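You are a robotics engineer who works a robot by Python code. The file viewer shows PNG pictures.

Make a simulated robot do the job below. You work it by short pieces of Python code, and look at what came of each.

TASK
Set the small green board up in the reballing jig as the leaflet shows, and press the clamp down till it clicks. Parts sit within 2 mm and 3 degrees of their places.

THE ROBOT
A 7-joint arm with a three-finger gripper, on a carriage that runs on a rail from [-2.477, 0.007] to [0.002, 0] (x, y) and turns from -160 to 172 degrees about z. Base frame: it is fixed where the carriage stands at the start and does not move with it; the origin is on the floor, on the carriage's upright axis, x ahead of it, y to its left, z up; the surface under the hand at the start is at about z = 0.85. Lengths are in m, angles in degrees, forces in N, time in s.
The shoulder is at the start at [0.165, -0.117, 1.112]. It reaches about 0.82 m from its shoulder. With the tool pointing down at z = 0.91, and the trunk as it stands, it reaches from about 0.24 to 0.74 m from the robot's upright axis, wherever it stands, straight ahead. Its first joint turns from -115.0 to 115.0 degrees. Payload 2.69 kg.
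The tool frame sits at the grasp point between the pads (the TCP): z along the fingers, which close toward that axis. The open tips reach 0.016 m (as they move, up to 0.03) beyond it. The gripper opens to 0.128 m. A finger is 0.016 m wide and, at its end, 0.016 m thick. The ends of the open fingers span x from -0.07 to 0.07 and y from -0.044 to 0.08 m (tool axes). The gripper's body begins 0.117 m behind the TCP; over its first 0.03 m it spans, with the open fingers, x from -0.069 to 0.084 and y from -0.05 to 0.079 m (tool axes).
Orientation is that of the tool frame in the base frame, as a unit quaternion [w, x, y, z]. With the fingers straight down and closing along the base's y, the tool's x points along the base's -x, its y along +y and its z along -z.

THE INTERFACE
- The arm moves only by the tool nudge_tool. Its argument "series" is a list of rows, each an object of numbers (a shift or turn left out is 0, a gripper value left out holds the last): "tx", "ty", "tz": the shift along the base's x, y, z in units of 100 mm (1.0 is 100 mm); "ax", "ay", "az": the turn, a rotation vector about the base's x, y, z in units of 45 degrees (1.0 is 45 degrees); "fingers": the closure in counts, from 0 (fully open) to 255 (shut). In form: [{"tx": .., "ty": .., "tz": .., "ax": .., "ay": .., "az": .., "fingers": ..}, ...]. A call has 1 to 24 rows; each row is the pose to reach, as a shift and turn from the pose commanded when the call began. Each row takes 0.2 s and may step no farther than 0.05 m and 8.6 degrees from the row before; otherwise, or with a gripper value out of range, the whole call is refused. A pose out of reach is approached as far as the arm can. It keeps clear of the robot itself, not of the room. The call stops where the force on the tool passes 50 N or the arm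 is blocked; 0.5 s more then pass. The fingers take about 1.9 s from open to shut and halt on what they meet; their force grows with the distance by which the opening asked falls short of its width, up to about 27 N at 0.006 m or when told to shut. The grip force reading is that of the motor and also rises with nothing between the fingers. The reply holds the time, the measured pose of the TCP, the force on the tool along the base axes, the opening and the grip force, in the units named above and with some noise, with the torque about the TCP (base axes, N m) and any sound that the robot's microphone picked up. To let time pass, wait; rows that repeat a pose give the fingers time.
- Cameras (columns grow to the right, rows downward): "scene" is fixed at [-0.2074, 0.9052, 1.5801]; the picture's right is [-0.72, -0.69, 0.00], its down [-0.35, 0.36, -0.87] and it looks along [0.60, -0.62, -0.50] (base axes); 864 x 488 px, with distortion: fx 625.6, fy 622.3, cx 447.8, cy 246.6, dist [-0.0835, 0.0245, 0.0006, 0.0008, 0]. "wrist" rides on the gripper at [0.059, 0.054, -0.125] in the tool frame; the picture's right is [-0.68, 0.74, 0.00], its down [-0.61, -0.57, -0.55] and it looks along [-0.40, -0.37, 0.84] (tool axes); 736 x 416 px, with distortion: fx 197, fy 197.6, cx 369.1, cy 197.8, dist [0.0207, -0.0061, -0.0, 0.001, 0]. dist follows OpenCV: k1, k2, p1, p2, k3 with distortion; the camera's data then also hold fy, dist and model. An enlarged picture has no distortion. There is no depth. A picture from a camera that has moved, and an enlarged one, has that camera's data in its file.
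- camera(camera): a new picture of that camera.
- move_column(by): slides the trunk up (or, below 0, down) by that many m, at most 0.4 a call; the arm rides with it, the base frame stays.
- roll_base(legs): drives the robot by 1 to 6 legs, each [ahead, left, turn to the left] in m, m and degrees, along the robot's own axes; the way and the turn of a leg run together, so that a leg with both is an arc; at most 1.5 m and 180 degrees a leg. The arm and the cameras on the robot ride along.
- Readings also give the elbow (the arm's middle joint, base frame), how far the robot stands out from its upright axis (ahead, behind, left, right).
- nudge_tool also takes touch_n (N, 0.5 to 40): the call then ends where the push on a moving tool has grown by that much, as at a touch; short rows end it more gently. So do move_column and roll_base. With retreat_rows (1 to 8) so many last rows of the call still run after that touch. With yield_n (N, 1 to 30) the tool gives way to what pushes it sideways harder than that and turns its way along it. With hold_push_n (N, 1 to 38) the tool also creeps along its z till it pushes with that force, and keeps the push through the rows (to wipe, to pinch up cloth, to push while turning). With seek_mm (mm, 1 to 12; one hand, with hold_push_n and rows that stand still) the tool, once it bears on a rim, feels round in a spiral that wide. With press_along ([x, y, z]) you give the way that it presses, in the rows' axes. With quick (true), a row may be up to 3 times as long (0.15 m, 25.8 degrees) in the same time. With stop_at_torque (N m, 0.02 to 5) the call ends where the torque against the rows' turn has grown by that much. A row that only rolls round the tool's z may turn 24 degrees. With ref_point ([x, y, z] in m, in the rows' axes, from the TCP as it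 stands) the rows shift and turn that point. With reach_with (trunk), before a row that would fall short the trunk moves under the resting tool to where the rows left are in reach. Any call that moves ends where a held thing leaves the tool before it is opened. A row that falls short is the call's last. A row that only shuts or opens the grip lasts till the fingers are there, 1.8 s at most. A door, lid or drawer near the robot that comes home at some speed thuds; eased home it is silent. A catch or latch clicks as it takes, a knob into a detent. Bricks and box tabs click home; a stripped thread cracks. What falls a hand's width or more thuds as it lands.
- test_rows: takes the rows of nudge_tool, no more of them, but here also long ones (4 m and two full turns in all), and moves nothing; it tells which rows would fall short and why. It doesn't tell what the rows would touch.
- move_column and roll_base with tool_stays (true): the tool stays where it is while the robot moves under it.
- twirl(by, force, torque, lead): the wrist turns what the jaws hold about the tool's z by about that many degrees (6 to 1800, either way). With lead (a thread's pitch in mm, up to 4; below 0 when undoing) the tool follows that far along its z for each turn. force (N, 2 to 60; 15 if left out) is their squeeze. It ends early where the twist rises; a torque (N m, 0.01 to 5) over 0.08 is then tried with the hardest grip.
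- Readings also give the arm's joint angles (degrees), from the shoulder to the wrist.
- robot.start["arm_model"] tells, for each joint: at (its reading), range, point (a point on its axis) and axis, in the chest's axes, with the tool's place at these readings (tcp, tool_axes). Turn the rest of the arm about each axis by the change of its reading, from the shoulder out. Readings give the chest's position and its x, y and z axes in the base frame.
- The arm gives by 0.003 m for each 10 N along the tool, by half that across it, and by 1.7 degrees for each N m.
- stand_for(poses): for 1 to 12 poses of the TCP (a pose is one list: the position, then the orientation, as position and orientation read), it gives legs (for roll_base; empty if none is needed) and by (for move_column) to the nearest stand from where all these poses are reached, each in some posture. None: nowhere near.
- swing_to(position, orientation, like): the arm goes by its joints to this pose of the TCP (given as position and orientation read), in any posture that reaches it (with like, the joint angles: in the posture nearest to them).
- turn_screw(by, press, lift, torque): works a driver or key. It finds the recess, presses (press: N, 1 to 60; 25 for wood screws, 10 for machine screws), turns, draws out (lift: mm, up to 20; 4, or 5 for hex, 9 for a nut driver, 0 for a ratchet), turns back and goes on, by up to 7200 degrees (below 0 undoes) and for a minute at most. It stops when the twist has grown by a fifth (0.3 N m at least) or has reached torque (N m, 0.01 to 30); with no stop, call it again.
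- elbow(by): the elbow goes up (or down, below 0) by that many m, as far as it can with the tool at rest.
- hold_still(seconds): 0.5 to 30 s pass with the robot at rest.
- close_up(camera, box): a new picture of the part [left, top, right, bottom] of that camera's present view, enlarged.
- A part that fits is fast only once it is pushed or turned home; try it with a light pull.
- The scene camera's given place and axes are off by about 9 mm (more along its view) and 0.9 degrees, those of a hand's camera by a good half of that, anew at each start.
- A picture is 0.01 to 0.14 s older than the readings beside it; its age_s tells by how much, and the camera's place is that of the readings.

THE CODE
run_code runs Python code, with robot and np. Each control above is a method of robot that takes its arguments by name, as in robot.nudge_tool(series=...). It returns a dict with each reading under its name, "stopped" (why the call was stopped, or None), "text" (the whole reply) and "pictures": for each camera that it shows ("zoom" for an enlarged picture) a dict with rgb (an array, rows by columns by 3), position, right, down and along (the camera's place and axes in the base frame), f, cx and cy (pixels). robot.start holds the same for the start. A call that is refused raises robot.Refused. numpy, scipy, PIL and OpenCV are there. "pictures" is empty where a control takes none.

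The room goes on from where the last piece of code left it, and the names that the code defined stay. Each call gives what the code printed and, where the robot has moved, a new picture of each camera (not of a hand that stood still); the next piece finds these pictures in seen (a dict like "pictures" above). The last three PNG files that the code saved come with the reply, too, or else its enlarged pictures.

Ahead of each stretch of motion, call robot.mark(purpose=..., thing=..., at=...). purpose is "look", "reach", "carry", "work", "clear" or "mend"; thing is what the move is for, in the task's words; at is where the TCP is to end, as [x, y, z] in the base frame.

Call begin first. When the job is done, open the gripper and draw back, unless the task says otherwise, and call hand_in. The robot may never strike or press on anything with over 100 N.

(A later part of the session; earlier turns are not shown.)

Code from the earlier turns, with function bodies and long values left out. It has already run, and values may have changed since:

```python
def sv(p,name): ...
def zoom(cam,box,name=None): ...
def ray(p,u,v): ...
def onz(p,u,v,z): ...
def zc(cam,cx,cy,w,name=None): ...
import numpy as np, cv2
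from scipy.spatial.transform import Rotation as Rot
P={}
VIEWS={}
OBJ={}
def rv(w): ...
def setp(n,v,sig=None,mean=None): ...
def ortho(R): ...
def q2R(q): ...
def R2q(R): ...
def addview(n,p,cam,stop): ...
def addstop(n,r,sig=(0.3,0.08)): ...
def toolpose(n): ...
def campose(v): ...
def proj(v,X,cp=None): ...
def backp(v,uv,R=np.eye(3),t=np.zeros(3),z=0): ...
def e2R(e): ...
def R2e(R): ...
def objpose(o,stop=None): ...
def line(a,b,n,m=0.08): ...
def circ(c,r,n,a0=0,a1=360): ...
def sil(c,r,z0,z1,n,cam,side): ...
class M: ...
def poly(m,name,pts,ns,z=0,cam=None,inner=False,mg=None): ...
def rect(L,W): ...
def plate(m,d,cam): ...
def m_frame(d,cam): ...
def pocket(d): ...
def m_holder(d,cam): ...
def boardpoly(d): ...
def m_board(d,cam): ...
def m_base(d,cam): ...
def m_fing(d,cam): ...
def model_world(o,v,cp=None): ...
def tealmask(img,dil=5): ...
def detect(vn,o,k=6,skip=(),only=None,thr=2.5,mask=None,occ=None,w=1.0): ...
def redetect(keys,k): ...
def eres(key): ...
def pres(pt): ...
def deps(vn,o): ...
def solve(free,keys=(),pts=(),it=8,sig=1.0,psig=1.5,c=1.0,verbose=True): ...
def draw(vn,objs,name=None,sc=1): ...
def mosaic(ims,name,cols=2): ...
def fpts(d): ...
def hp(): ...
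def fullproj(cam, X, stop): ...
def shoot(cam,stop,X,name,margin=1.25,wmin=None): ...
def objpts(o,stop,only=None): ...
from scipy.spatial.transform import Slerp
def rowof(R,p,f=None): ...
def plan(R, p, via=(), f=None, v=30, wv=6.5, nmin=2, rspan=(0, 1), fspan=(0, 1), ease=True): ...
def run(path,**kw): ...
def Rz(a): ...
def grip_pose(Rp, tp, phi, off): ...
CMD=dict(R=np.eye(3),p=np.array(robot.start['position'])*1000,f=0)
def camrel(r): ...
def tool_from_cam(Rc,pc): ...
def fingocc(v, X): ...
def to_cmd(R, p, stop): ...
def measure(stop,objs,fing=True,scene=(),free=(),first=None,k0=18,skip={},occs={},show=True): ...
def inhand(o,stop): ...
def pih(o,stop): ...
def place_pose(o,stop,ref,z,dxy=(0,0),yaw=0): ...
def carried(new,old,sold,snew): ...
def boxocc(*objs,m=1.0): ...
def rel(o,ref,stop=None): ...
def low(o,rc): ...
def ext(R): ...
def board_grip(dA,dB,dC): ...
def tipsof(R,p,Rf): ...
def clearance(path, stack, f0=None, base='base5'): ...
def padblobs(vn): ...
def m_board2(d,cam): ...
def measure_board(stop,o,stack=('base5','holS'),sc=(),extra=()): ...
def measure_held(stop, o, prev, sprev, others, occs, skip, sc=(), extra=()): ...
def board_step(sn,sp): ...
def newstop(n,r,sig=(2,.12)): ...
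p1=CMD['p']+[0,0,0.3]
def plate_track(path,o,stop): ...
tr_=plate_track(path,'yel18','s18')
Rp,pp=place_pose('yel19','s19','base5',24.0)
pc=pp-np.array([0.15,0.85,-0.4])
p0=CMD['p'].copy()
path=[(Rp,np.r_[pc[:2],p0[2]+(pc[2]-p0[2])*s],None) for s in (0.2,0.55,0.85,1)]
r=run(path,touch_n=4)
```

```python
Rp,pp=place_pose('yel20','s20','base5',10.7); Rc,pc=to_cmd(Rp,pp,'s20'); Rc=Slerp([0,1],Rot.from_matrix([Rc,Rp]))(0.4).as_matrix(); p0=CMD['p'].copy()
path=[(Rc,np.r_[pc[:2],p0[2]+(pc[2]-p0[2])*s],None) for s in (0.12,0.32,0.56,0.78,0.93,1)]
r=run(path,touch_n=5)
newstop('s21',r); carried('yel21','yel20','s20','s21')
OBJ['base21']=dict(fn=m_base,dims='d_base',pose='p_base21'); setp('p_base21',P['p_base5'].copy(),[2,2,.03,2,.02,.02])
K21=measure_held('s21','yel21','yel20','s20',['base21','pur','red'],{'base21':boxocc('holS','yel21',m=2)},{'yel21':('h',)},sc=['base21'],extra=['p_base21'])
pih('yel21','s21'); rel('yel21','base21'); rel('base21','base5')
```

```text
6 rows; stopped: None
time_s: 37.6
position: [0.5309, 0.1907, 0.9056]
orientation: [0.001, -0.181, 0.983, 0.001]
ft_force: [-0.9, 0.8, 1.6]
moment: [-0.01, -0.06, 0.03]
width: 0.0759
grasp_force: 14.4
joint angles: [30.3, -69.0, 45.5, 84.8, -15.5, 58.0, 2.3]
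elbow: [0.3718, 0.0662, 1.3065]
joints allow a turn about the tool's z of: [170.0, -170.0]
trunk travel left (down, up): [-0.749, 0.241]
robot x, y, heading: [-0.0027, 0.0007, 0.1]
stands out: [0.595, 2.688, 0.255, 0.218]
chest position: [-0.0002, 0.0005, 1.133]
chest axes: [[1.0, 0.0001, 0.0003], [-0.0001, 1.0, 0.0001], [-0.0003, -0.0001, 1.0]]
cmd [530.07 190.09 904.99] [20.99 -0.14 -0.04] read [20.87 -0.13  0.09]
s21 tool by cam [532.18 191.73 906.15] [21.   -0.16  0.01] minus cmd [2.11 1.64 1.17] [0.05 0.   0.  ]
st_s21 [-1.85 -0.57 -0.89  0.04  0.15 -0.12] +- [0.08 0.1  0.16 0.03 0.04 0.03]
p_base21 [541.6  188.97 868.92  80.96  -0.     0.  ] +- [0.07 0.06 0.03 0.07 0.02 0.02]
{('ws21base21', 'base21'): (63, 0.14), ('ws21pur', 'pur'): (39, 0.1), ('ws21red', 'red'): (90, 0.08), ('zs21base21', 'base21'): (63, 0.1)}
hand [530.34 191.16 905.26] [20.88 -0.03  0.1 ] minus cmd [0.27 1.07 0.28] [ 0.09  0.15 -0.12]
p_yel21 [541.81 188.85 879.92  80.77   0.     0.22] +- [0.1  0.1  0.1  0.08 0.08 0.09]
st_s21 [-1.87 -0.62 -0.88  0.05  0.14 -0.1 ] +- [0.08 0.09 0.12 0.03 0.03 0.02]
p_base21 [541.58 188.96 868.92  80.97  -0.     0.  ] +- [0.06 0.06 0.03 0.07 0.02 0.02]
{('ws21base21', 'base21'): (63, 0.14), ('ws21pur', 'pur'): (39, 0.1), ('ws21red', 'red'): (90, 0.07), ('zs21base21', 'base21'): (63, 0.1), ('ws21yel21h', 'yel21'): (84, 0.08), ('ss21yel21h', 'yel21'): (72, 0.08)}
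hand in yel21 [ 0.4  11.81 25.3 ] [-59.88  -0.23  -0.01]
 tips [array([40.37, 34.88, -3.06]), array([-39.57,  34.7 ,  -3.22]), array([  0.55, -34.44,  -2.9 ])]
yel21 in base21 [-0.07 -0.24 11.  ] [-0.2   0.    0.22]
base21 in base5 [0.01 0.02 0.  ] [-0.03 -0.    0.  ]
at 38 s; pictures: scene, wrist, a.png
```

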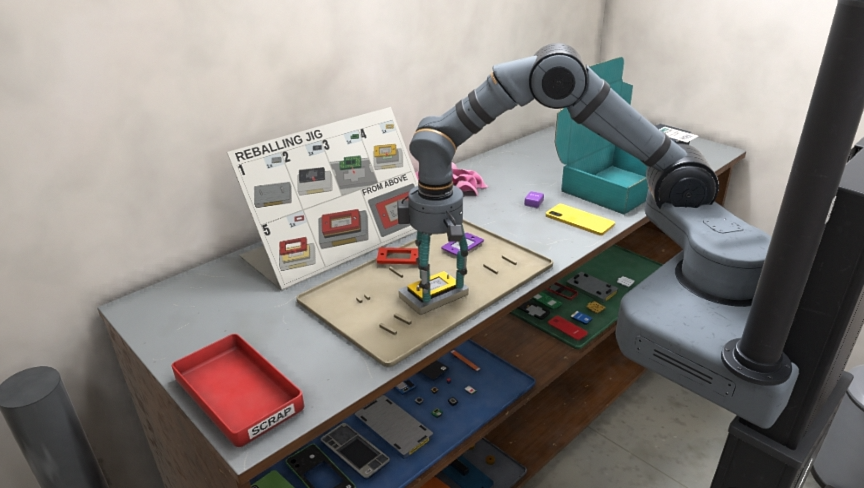

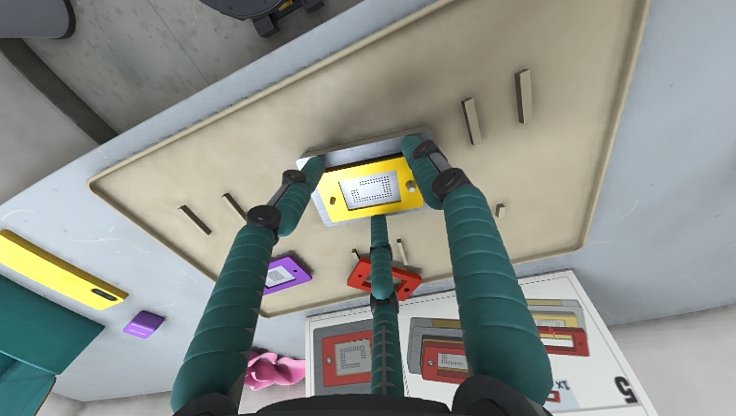

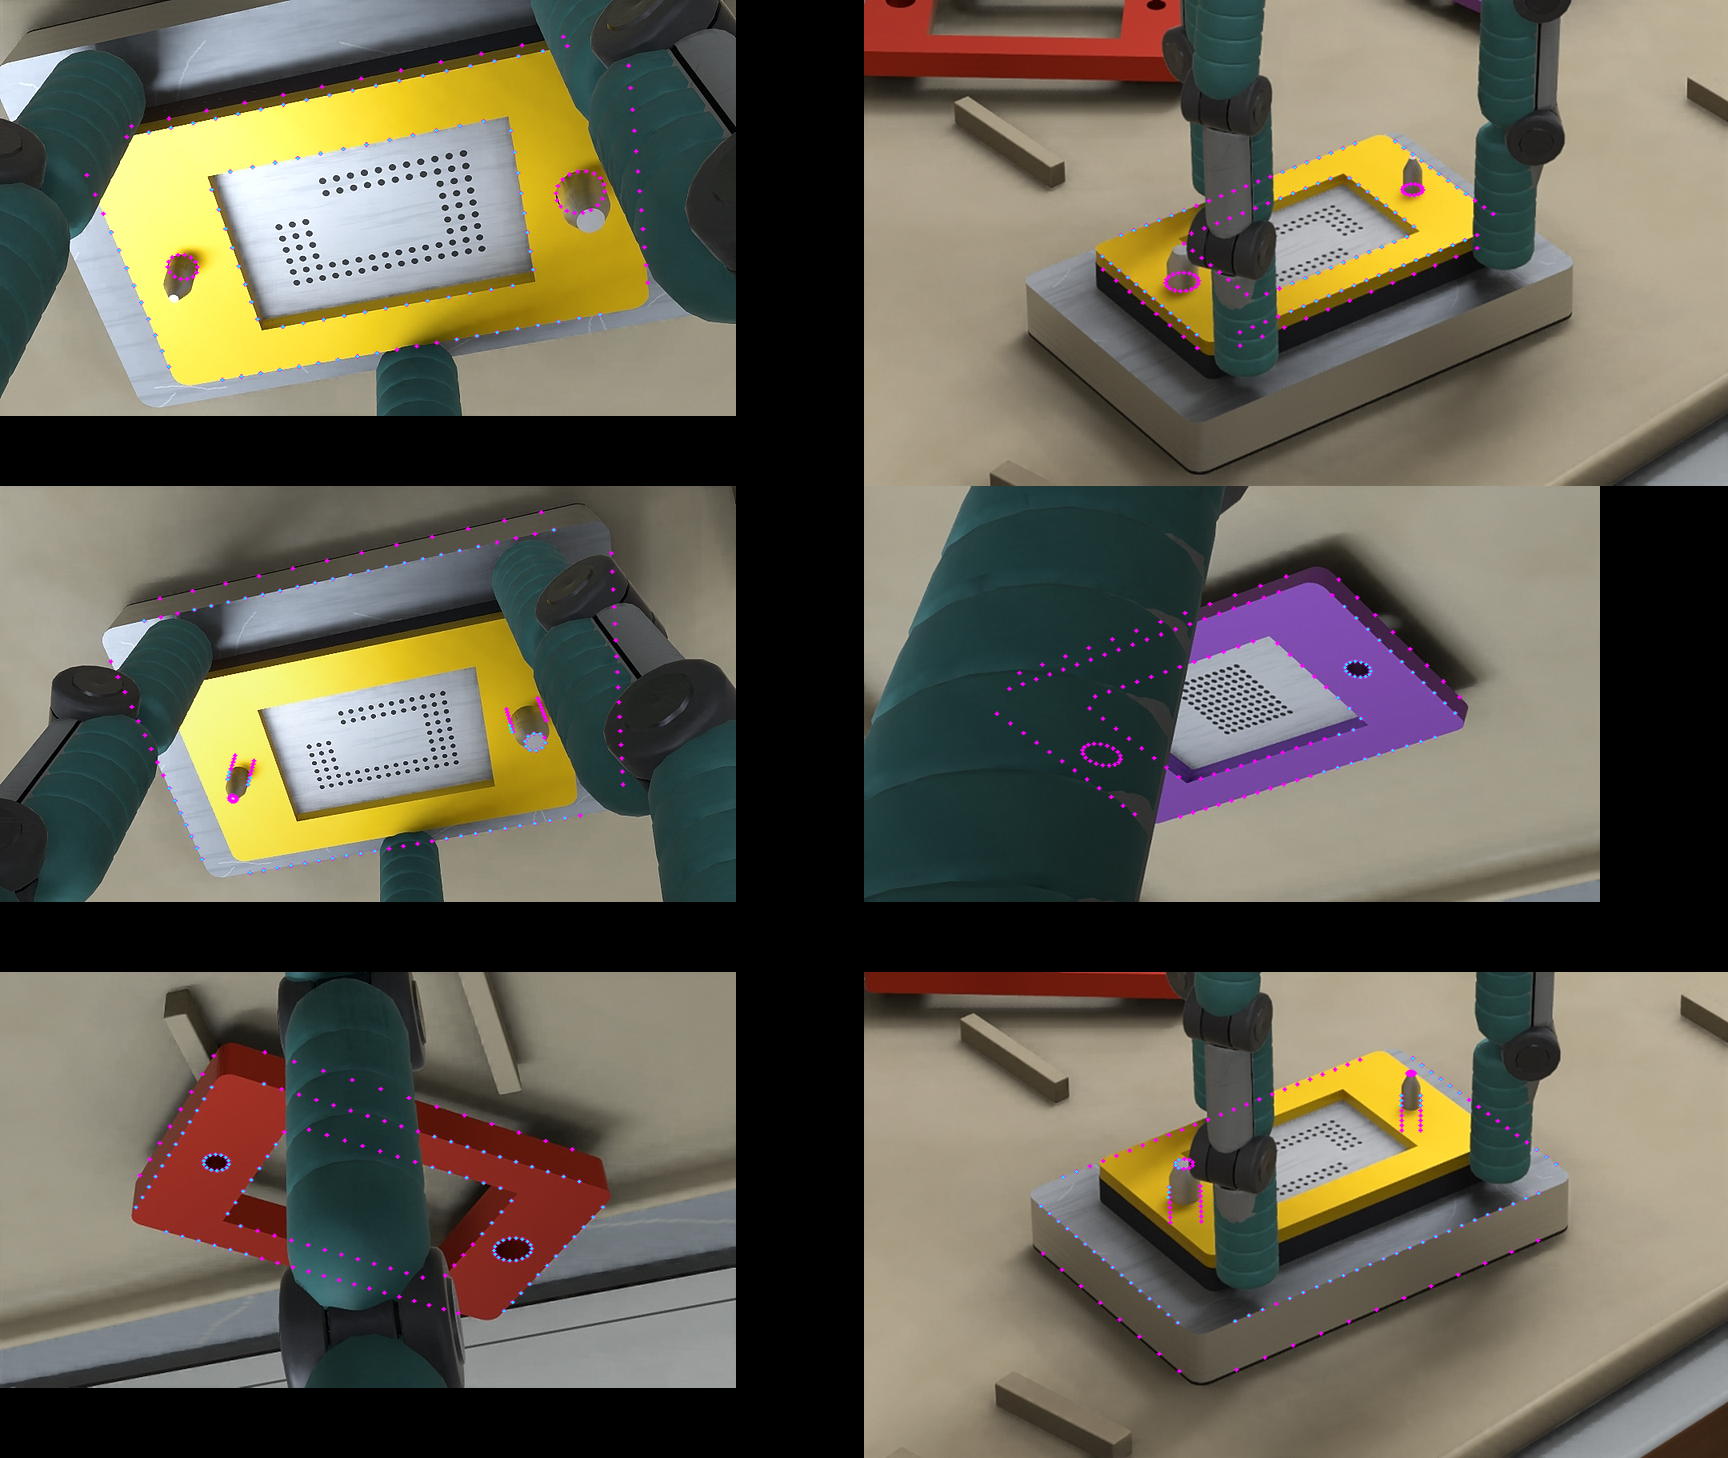

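```python
v=VIEWS['z1']; f1=backp(v,(315,470),z=850.5); f2=backp(v,(690,312),z=850.5); u=(f1-f2)/np.linalg.norm(f1-f2); nn=np.cross(u,[0,0,1]); Rpl=np.c_[[0,0,1],nn,u]
t1=backp(v,(179,129),Rpl,f1,0); t2=backp(v,(584,20),Rpl,f2,0); print('leaflet foot',f1,f2,'top (up, back)',t1,t2,nn)
assert t1[1]>40 and t2[1]>40
R0,p0=CMD['R'],CMD['p'].copy()
robot.mark(purpose='clear',thing='yellow stencil',at=list((p0+[0,0,22])/1000))
r=run([(R0,p0,80),(R0,p0+[0,0,4],80),(R0,p0+[0,0,12],80),(R0,p0+[0,0,22],80)])
Rg,pg=grip_pose(*objpose('red'),-60,[0,11.67,ext(46.3)-5.5])
robot.mark(purpose='reach',thing='red clamp',at=list(pg/1000))
pre=pg+Rg[:,2]*12-np.array([0.3,0.8,0])
path=plan(Rg,pre+[0,0,2],via=[CMD['p']+[25,-5,20],pre+[-8,0,50]],v=28,wv=7,rspan=(0,0.9))+[(Rg,pre,None)]
cl=clearance(path,11); print(cl); assert min(cl)>6
r=run(path)
newstop('s22',r)
K22=measure('s22',['red','pur','base5'],occs={'base5':boxocc('holS','yel21',m=2)},k0=12)
pih('red','s22')
```

```text
leaflet foot [784.4905 392.4912 850.5   ] [760.8488 -24.1739 850.5   ] top (up, back) [260.1564 152.784   -0.    ] [262.4654 153.1547   0.    ] [ 0.9984 -0.0566  0.    ]
4 rows; stopped: None
time_s: 39.2
position: [0.5296, 0.1899, 0.9271]
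orientation: [0.002, -0.182, 0.983, 0.001]
ft_force: [-0.4, 0.1, 0.8]
moment: [-0.01, 0.02, 0.0]
width: 0.088
grasp_force: 0.2
joint angles: [29.5, -68.3, 42.5, 84.9, -16.5, 61.4, 1.3]
elbow: [0.3682, 0.063, 1.3211]
joints allow a turn about the tool's z of: [170.0, -170.0]
trunk travel left (down, up): [-0.749, 0.241]
robot x, y, heading: [-0.0026, 0.0007, 0.1]
stands out: [0.599, 2.688, 0.258, 0.218]
chest position: [-0.0001, 0.0006, 1.133]
chest axes: [[1.0, 0.0, 0.0002], [0.0, 1.0, 0.0], [-0.0002, 0.0, 1.0]]
cmd [530.07 190.09 926.99] [20.99 -0.14 -0.04] read [20.98 -0.25  0.07]
[20.9, 18.0, 21.5, 23.7, 31.6, 35.6, 42.8, 47.0, 49.9, 50.3]
10 rows; stopped: None
time_s: 41.5
position: [0.6835, 0.1573, 0.9036]
orientation: [0.011, 0.137, 0.99, 0.004]
ft_force: [0.3, -0.6, -0.2]
moment: [0.01, -0.03, -0.01]
width: 0.088
grasp_force: 0.1
joint angles: [11.8, -33.9, 62.0, 49.3, -23.0, 79.7, 15.4]
elbow: [0.4617, 0.0681, 1.237]
joints allow a turn about the tool's z of: [160.0, -180.0]
trunk travel left (down, up): [-0.749, 0.241]
robot x, y, heading: [-0.0027, 0.0007, 0.1]
stands out: [0.753, 2.688, 0.25, 0.218]
chest position: [-0.0001, -0.0004, 1.1319]
chest axes: [[1.0, 0.0, 0.0001], [0.0, 1.0, 0.0001], [-0.0001, -0.0001, 1.0]]
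cmd [682.86 156.91 903.76] [-15.84  -1.39   0.35] read [-15.76  -1.19   0.63]
s22 tool by cam [683.06 158.74 904.29] [-15.88  -1.1    0.5 ] minus cmd [0.2  1.83 0.53] [ 0.22  0.24 -0.04]
st_s22 [-0.64 -0.86 -0.8   0.07 -0.09  0.05] +- [0.04 0.04 0.06 0.04 0.03 0.02]
d_fs22 [52.   26.87  7.87] +- [0.04 0.08 0.02]
{('ws22red', 'red'): (131, 0.13), ('ws22pur', 'pur'): (30, 0.11), ('ws22base5', 'base5'): (52, 0.06), ('zs22f', 'fs22'): (90, 0.26), ('ws22f0', 'fs22'): (26, 0.83), ('ws22f1', 'fs22'): (30, 0.75), ('ws22f2', 'fs22'): (30, 0.32)}
hand [682.42 157.88 903.5 ] [-15.83  -1.17   0.59] minus cmd [-0.44  0.97 -0.26] [0.29 0.14 0.01]
hand in red [-0.42 12.31 34.84] [-60.     0.22   0.24]
 tips [array([44.66, 38.46,  8.19]), array([-45.41,  38.45,   8.03]), array([ -0.37, -39.55,   7.68])]
at 42 s; pictures: scene, wrist, a.png
```

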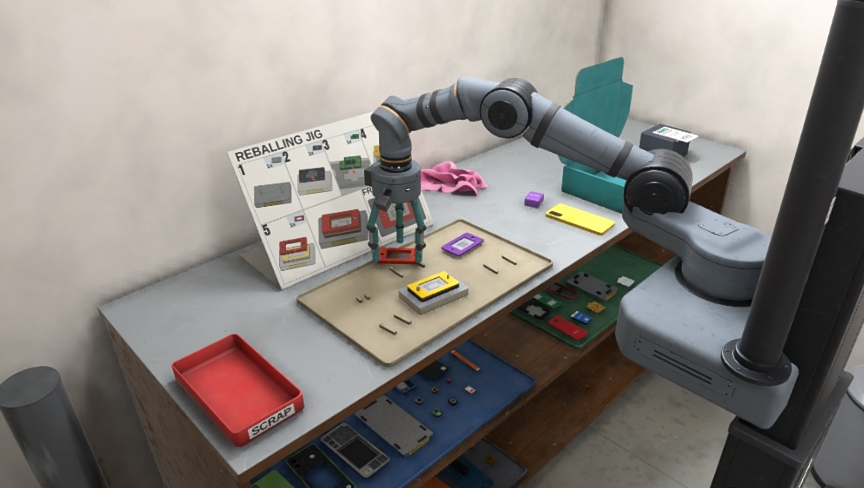

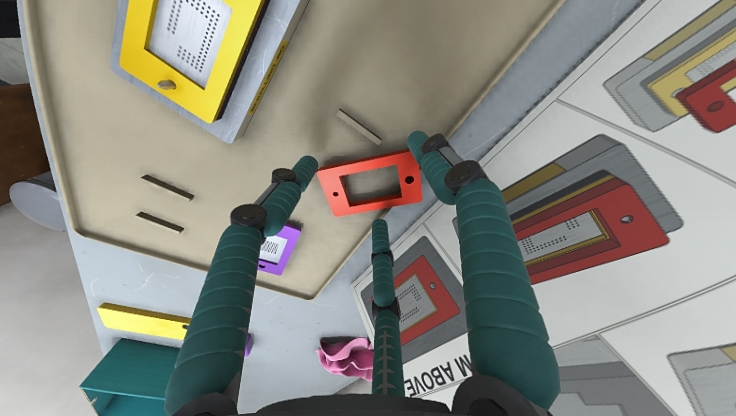

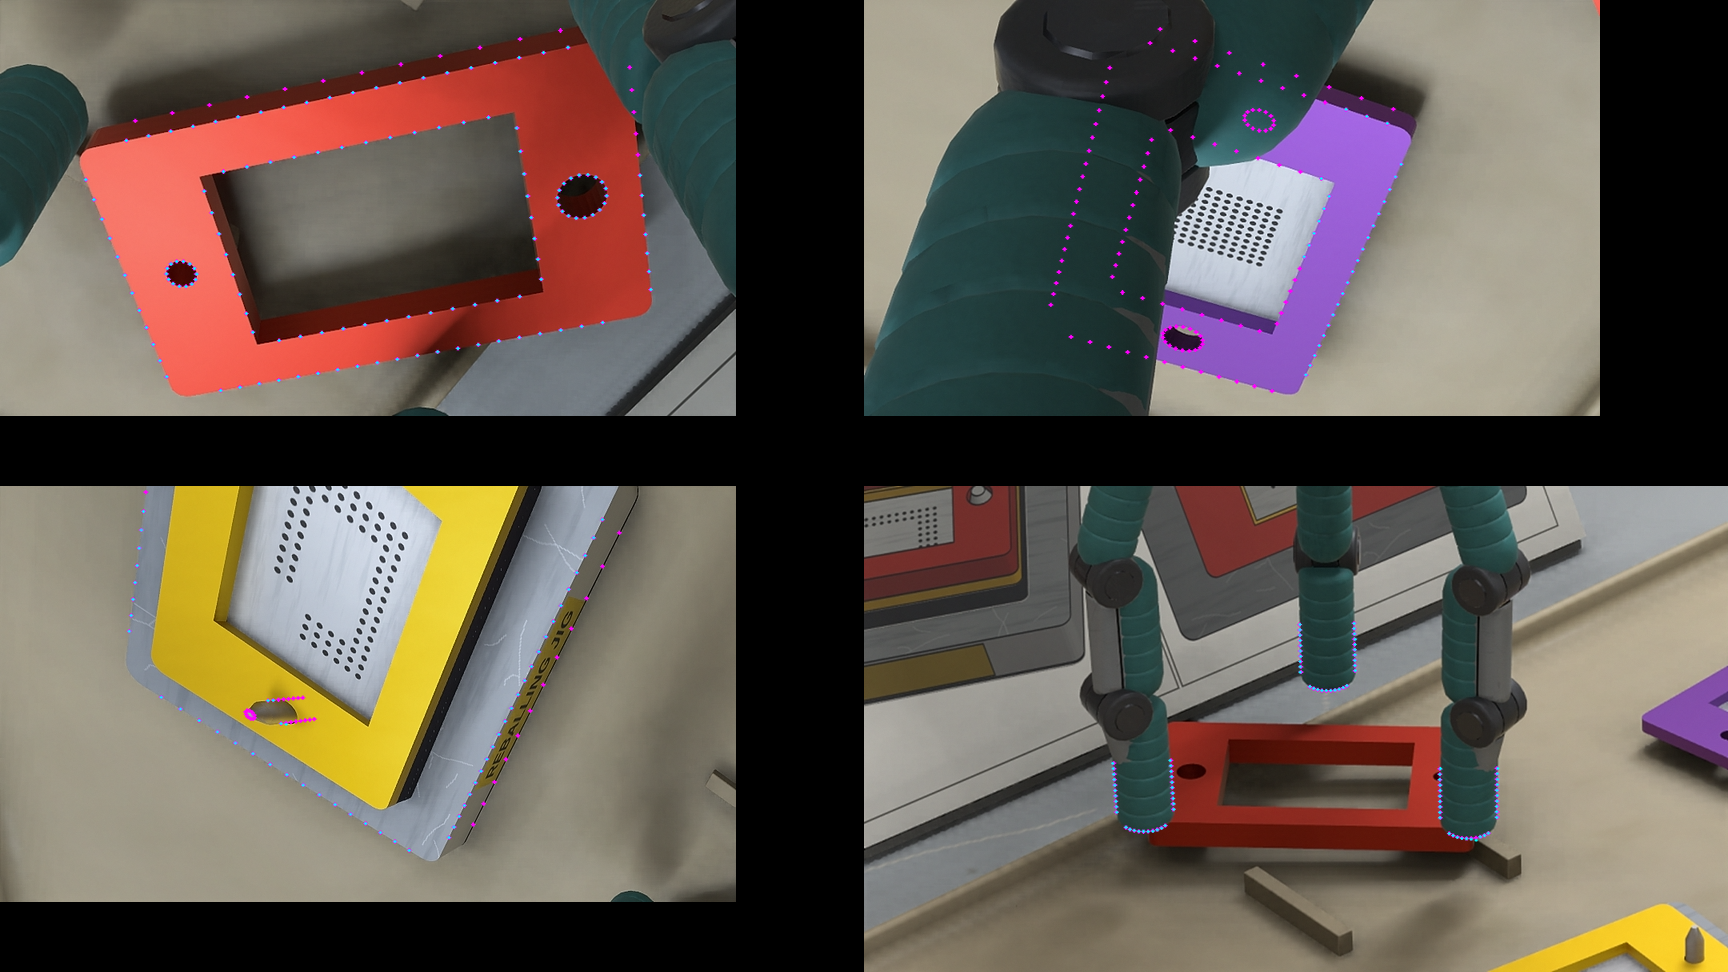

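```python
Rg,pg=grip_pose(*objpose('red'),-60,[0,11.67,ext(46.3)-5.0])
Rc,pc=to_cmd(Rg,pg,'s22'); p0=CMD['p'].copy()
r=run([(Rg,p0+(pc-p0)*s,f) for s,f in ((0.25,80),(0.6,80),(0.88,87),(1,87))]+[(Rg,pc,98),(Rg,pc,118)])
newstop('s23',r)
OBJ['red23']=dict(fn=m_frame,dims='d_red',pose='p_red23'); setp('p_red23',P['p_red'].copy())
K23=measure('s23',['red23','pur','base5'],scene=['red23'],free=['p_red23'],occs={'base5':boxocc('holS','yel21',m=2)},k0=10)
pih('red23','s23')
```

```text
6 rows; stopped: None
time_s: 43.9
position: [0.6845, 0.1565, 0.8927]
orientation: [0.012, 0.138, 0.99, 0.004]
ft_force: [-0.2, 0.4, -0.2]
mean force: [-0.04, 0.18, 0.05]
moment: [0.03, -0.01, 0.01]
width: 0.0755
grasp_force: 26.1
joint angles: [11.9, -34.1, 63.3, 49.2, -22.4, 78.1, 16.0]
elbow: [0.4629, 0.0701, 1.2305]
joints allow a turn about the tool's z of: [160.0, -180.0]
trunk travel left (down, up): [-0.749, 0.241]
robot x, y, heading: [-0.0026, 0.0007, 0.1]
stands out: [0.754, 2.688, 0.25, 0.218]
chest position: [0.0, -0.0002, 1.1318]
chest axes: [[1.0, 0.0, -0.0001], [0.0, 1.0, -0.0001], [0.0001, 0.0001, 1.0]]
cmd [683.88 156.74 892.52] [-15.84  -1.39   0.35] read [-15.88  -1.3    0.64]
s23 tool by cam [684.5  158.52 892.82] [-15.77  -1.29   0.69] minus cmd [0.62 1.78 0.29] [ 0.36 -0.    0.07]
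st_s23 [-0.6  -0.58 -0.6  -0.01  0.08 -0.05] +- [0.05 0.06 0.09 0.08 0.04 0.03]
p_red23 [692.97 149.99 868.94  44.06  -1.05  -1.05] +- [0.08 0.08 0.08 0.12 0.15 0.1 ]
d_fs23 [46.05 28.73  7.87] +- [0.04 0.12 0.02]
{('ws23red23', 'red23'): (107, 0.12), ('ws23pur', 'pur'): (1, 0.23), ('ws23base5', 'base5'): (52, 0.05), ('zs23red23', 'red23'): (74, 0.07), ('zs23f', 'fs23'): (82, 0.28), ('ws23f0', 'fs23'): (23, 1.38), ('ws23f1', 'fs23'): (30, 0.99), ('ws23f2', 'fs23'): (22, 0.54)}
hand [683.91 157.94 892.21] [-15.82  -1.22   0.66] minus cmd [ 0.02  1.2  -0.31] [0.35 0.08 0.02]
hand in red23 [-0.56 11.59 23.5 ] [-59.87   0.22   0.28]
 tips [array([39.33, 34.87, -5.01]), array([-40.43,  34.69,  -5.19]), array([ -0.39, -34.3 ,  -5.49])]
at 44 s; pictures: scene, wrist, a.png
```

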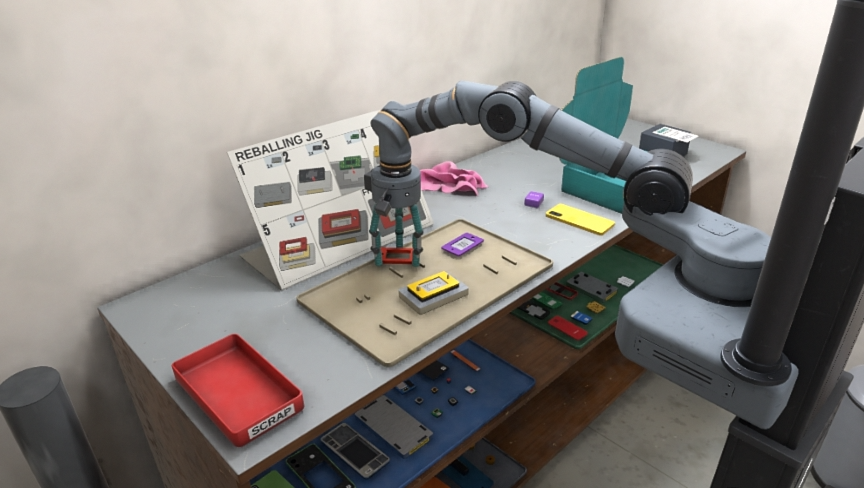

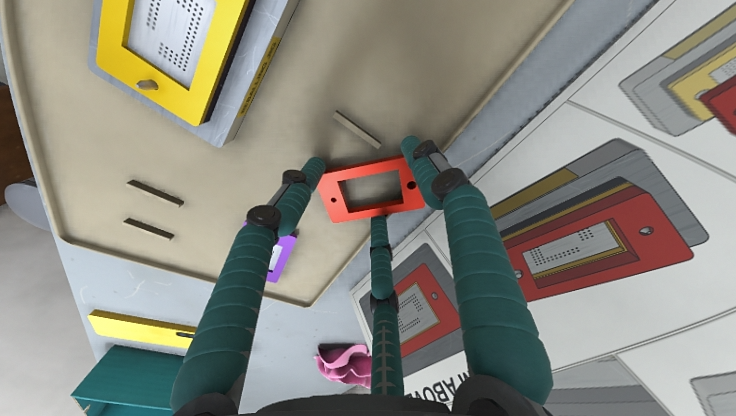

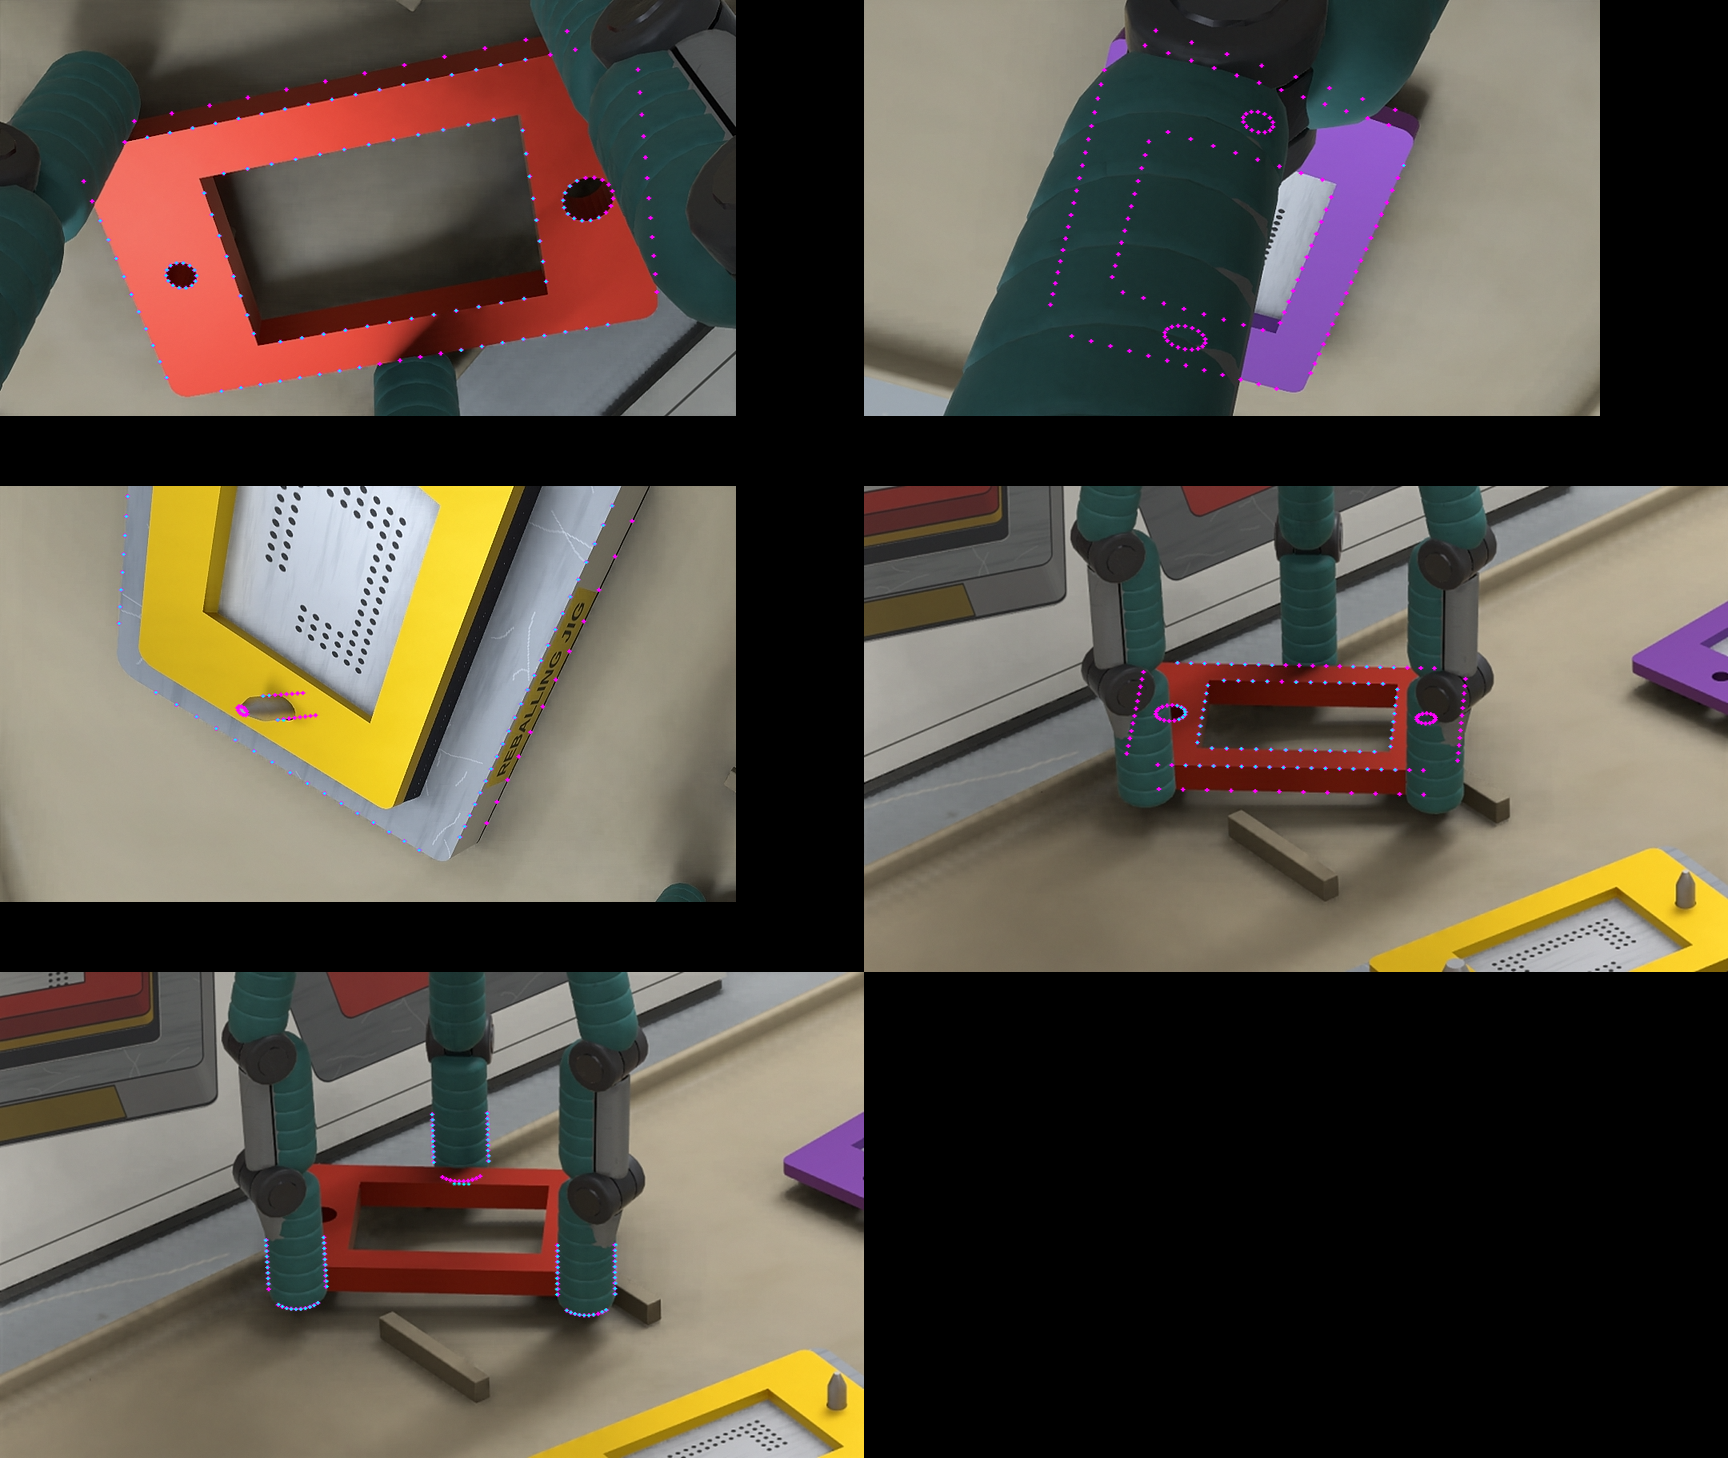

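```python
P['d_fs23'][1]=28.5
Rp,pp=place_pose('red23','s23','base21',32.5); pc=pp-np.array([-0.1,1.0,-0.2])
robot.mark(purpose='carry',thing='red clamp, onto the pins over the stencil',at=list(place_pose('red23','s23','base21',20)[1]/1000))
path=plan(Rp,pc+[0,0,2],via=[CMD['p']+[-3,0,72],pc+[4,0,40]],v=28,wv=7,rspan=(0.06,0.92))+[(Rp,pc,None)]
tr_=plate_track(path,'red23','s23'); print(tr_); assert all(h>3 for d,h in tr_ if d<120)
r=run(path)
newstop('s24',r); carried('red24','red23','s23','s24')
K24=measure_held('s24','red24','red23','s23',['base21','pur'],{'base21':boxocc('holS','yel21','red24',m=2)},{},sc=['base21'])
pih('red24','s24'); rel('red24','base21')
```

```text
[(155, -19.7), (148, -4.7), (134, 10.1), (112, 21.2), (88, 27.9), (62, 30.4), (38, 29.0), (18, 23.7), (4, 14.9), (0, 5.7), (0, 3.7)]
11 rows; stopped: None
time_s: 46.4
position: [0.53, 0.1888, 0.9257]
orientation: [-0.001, -0.18, 0.984, 0.003]
ft_force: [0.2, 0.5, -0.5]
moment: [0.01, 0.03, -0.01]
width: 0.0755
grasp_force: 25.9
joint angles: [30.1, -68.6, 43.1, 84.0, -16.4, 62.1, 0.8]
elbow: [0.3696, 0.0594, 1.3199]
joints allow a turn about the tool's z of: [170.0, -170.0]
trunk travel left (down, up): [-0.749, 0.241]
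robot x, y, heading: [-0.0026, 0.0007, 0.1]
stands out: [0.596, 2.688, 0.254, 0.218]
chest position: [0.0, -0.0004, 1.1314]
chest axes: [[1.0, 0.0, 0.0], [0.0, 1.0, 0.0001], [0.0, -0.0001, 1.0]]
cmd [530.15 189.22 925.12] [21.1   0.22  0.28] read [20.73  0.05  0.36]
s24 tool by cam [530.94 189.8  924.65] [20.73  0.11  0.36] minus cmd [ 0.78  0.58 -0.47] [ 0.11 -0.08 -0.37]
st_s24 [-1.1   0.07  0.15 -0.    0.03  0.04] +- [0.11 0.19 0.34 0.1  0.1  0.04]
{('ws24base21', 'base21'): (26, 0.08), ('ws24pur', 'pur'): (46, 0.07), ('zs24base21', 'base21'): (48, 0.1)}
hand [529.84 189.88 924.8 ] [20.77  0.14  0.36] minus cmd [-0.31  0.66 -0.33] [ 0.11 -0.05 -0.33]
p_red24 [541.37 188.6  901.25  80.67  -0.11   0.06] +- [0.08 0.1  0.09 0.08 0.07 0.09]
st_s24 [-1.07  0.08  0.11 -0.03  0.05  0.05] +- [0.07 0.1  0.12 0.05 0.07 0.03]
{('ws24base21', 'base21'): (26, 0.06), ('ws24pur', 'pur'): (46, 0.08), ('zs24base21', 'base21'): (48, 0.1), ('ws24red24h', 'red24'): (108, 0.08), ('ss24red24h', 'red24'): (97, 0.06)}
hand in red24 [-0.56 11.58 23.5 ] [-59.89   0.17   0.22]
 tips [array([39.33, 34.81, -4.83]), array([-40.43,  34.66,  -4.97]), array([ -0.42, -34.34,  -5.21])]
red24 in base21 [-0.38  0.16 32.33] [-0.3  -0.11  0.06]
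at 46 s; pictures: scene, wrist, a.png
```

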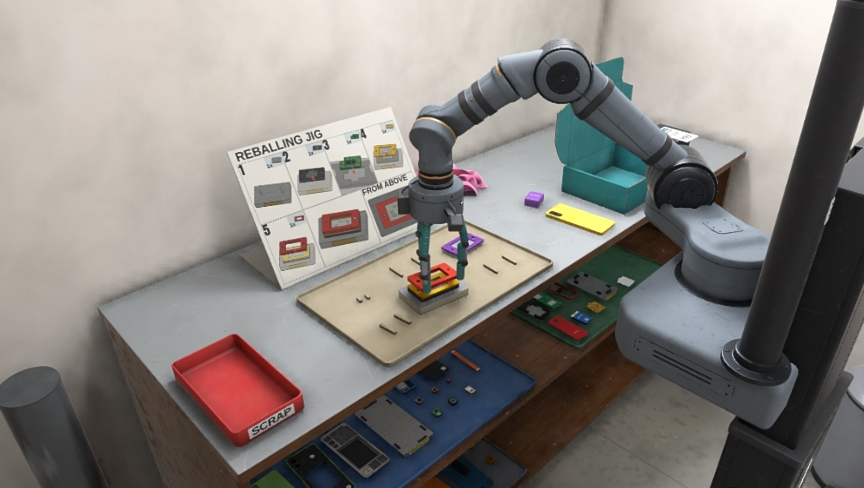

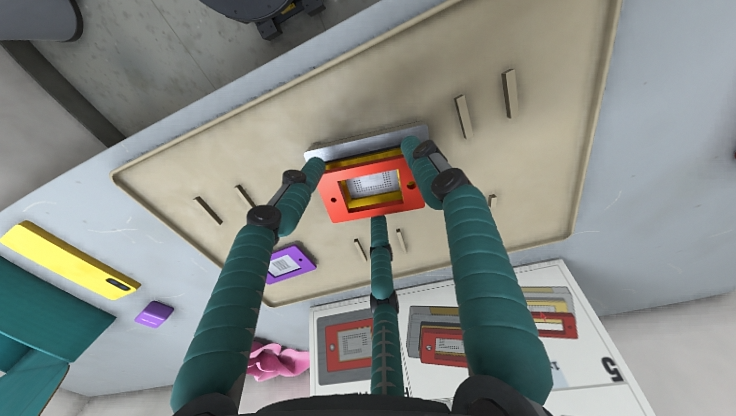

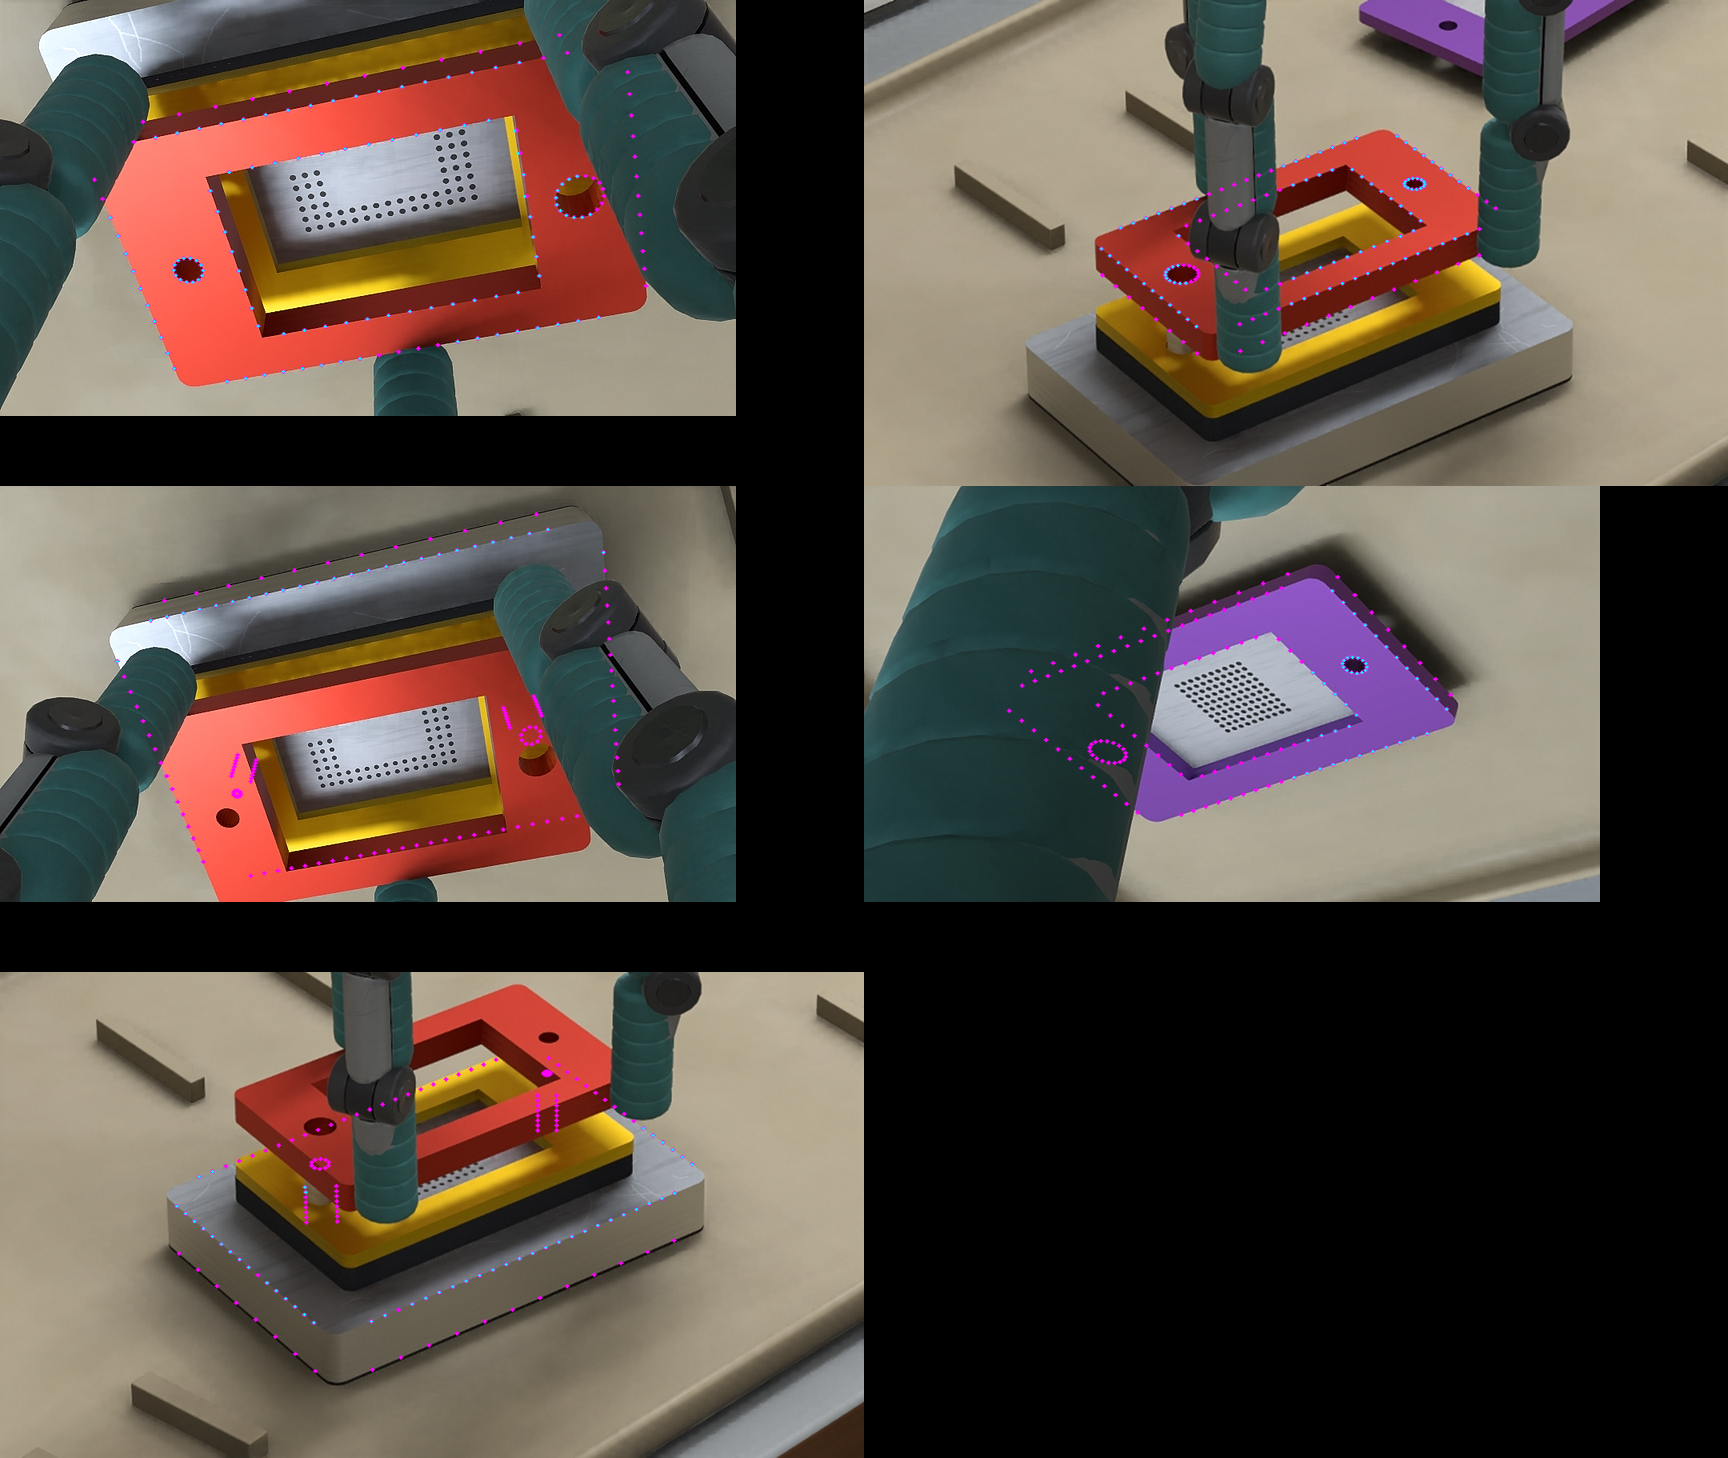

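```python
Rp,pp=place_pose('red24','s24','base21',19.0); Rc,pc=to_cmd(Rp,pp,'s24'); Rc=Slerp([0,1],Rot.from_matrix([Rc,Rp]))(0.5).as_matrix(); pc+=[-0.1,-0.1,-0.2]; p0=CMD['p'].copy()
path=[(Rc,np.r_[pc[:2],p0[2]+(pc[2]-p0[2])*s],None) for s in (0.1,0.27,0.46,0.65,0.82,0.94,1)]
r=run(path,touch_n=10)
def red_step(sn,sp):
    newstop(sn,r); P['st_'+sn][2]+=0.3*r['ft_force'][2]*(not r['stopped']); o='red'+sn[1:]; carried(o,'red'+sp[1:],sp,sn)
    b='base'+sn[1:]; OBJ[b]=dict(fn=m_base,dims='d_base',pose='p_'+b); setp('p_'+b,P['p_base21'].copy(),[1,1,.3,1,.2,.2])
    K=measure_held(sn,o,'red'+sp[1:],sp,[b,'pur'],{b:boxocc('holS','yel21',o,m=2)},{o:('h',)},sc=[b],extra=['p_'+b])
    pih(o,sn); rel(o,b); rel(b,'base5'); return K
K25=red_step('s25','s24')
```

```text
7 rows; stopped: None
time_s: 48.1
position: [0.5308, 0.19, 0.9123]
orientation: [-0.002, -0.184, 0.983, 0.002]
ft_force: [0.4, 0.2, 0.9]
moment: [-0.1, 0.07, -0.05]
width: 0.0755
grasp_force: 25.6
joint angles: [30.4, -68.9, 44.7, 84.3, -15.7, 59.8, 1.0]
elbow: [0.3732, 0.061, 1.3112]
joints allow a turn about the tool's z of: [170.0, -170.0]
trunk travel left (down, up): [-0.749, 0.241]
robot x, y, heading: [-0.0026, 0.0007, 0.1]
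stands out: [0.596, 2.688, 0.255, 0.219]
chest position: [0.0, -0.0002, 1.1314]
chest axes: [[1.0, 0.0, 0.0], [0.0, 1.0, -0.0001], [0.0, 0.0001, 1.0]]
heard: snap
cmd [530.25 189.46 911.58] [21.24  0.2   0.19] read [21.2   0.18  0.27]
s25 tool by cam [530.61 189.79 910.82] [21.29  0.17  0.22] minus cmd [ 0.36  0.32 -0.76] [ 0.04 -0.02  0.04]
st_s25 [-0.38  0.27  0.84  0.04  0.06 -0.06] +- [0.29 0.28 0.36 0.09 0.09 0.04]
p_base25 [541.66 188.88 868.84  80.92   0.02   0.06] +- [0.28 0.25 0.25 0.09 0.09 0.13]
{('ws25base25', 'base25'): (38, 0.05), ('ws25pur', 'pur'): (41, 0.05), ('zs25base25', 'base25'): (43, 0.08)}
hand [530.23 190.05 911.66] [21.23  0.21  0.28] minus cmd [-0.02  0.59  0.08] [ 0.08  0.04 -0.01]
p_red25 [541.67 188.84 888.29  81.14  -0.04   0.07] +- [0.27 0.26 0.25 0.09 0.08 0.09]
st_s25 [-0.42  0.25  0.96  0.06  0.08 -0.04] +- [0.27 0.26 0.27 0.06 0.07 0.03]
p_base25 [541.65 188.86 868.85  80.9    0.04   0.06] +- [0.27 0.25 0.25 0.09 0.09 0.12]
{('ws25base25', 'base25'): (38, 0.06), ('ws25pur', 'pur'): (41, 0.05), ('zs25base25', 'base25'): (43, 0.07), ('ws25red25h', 'red25'): (83, 0.06), ('ss25red25h', 'red25'): (73, 0.03)}
hand in red25 [-0.57 11.56 23.48] [-59.9    0.18   0.23]
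 tips [array([39.32, 34.8 , -4.83]), array([-40.44,  34.65,  -4.99]), array([ -0.43, -34.35,  -5.24])]
red25 in base25 [-0.04 -0.01 19.43] [ 0.23 -0.08  0.01]
base25 in base5 [-0.08 -0.05 -0.06] [-0.09  0.04  0.06]
at 48 s; pictures: scene, wrist, a.png
```

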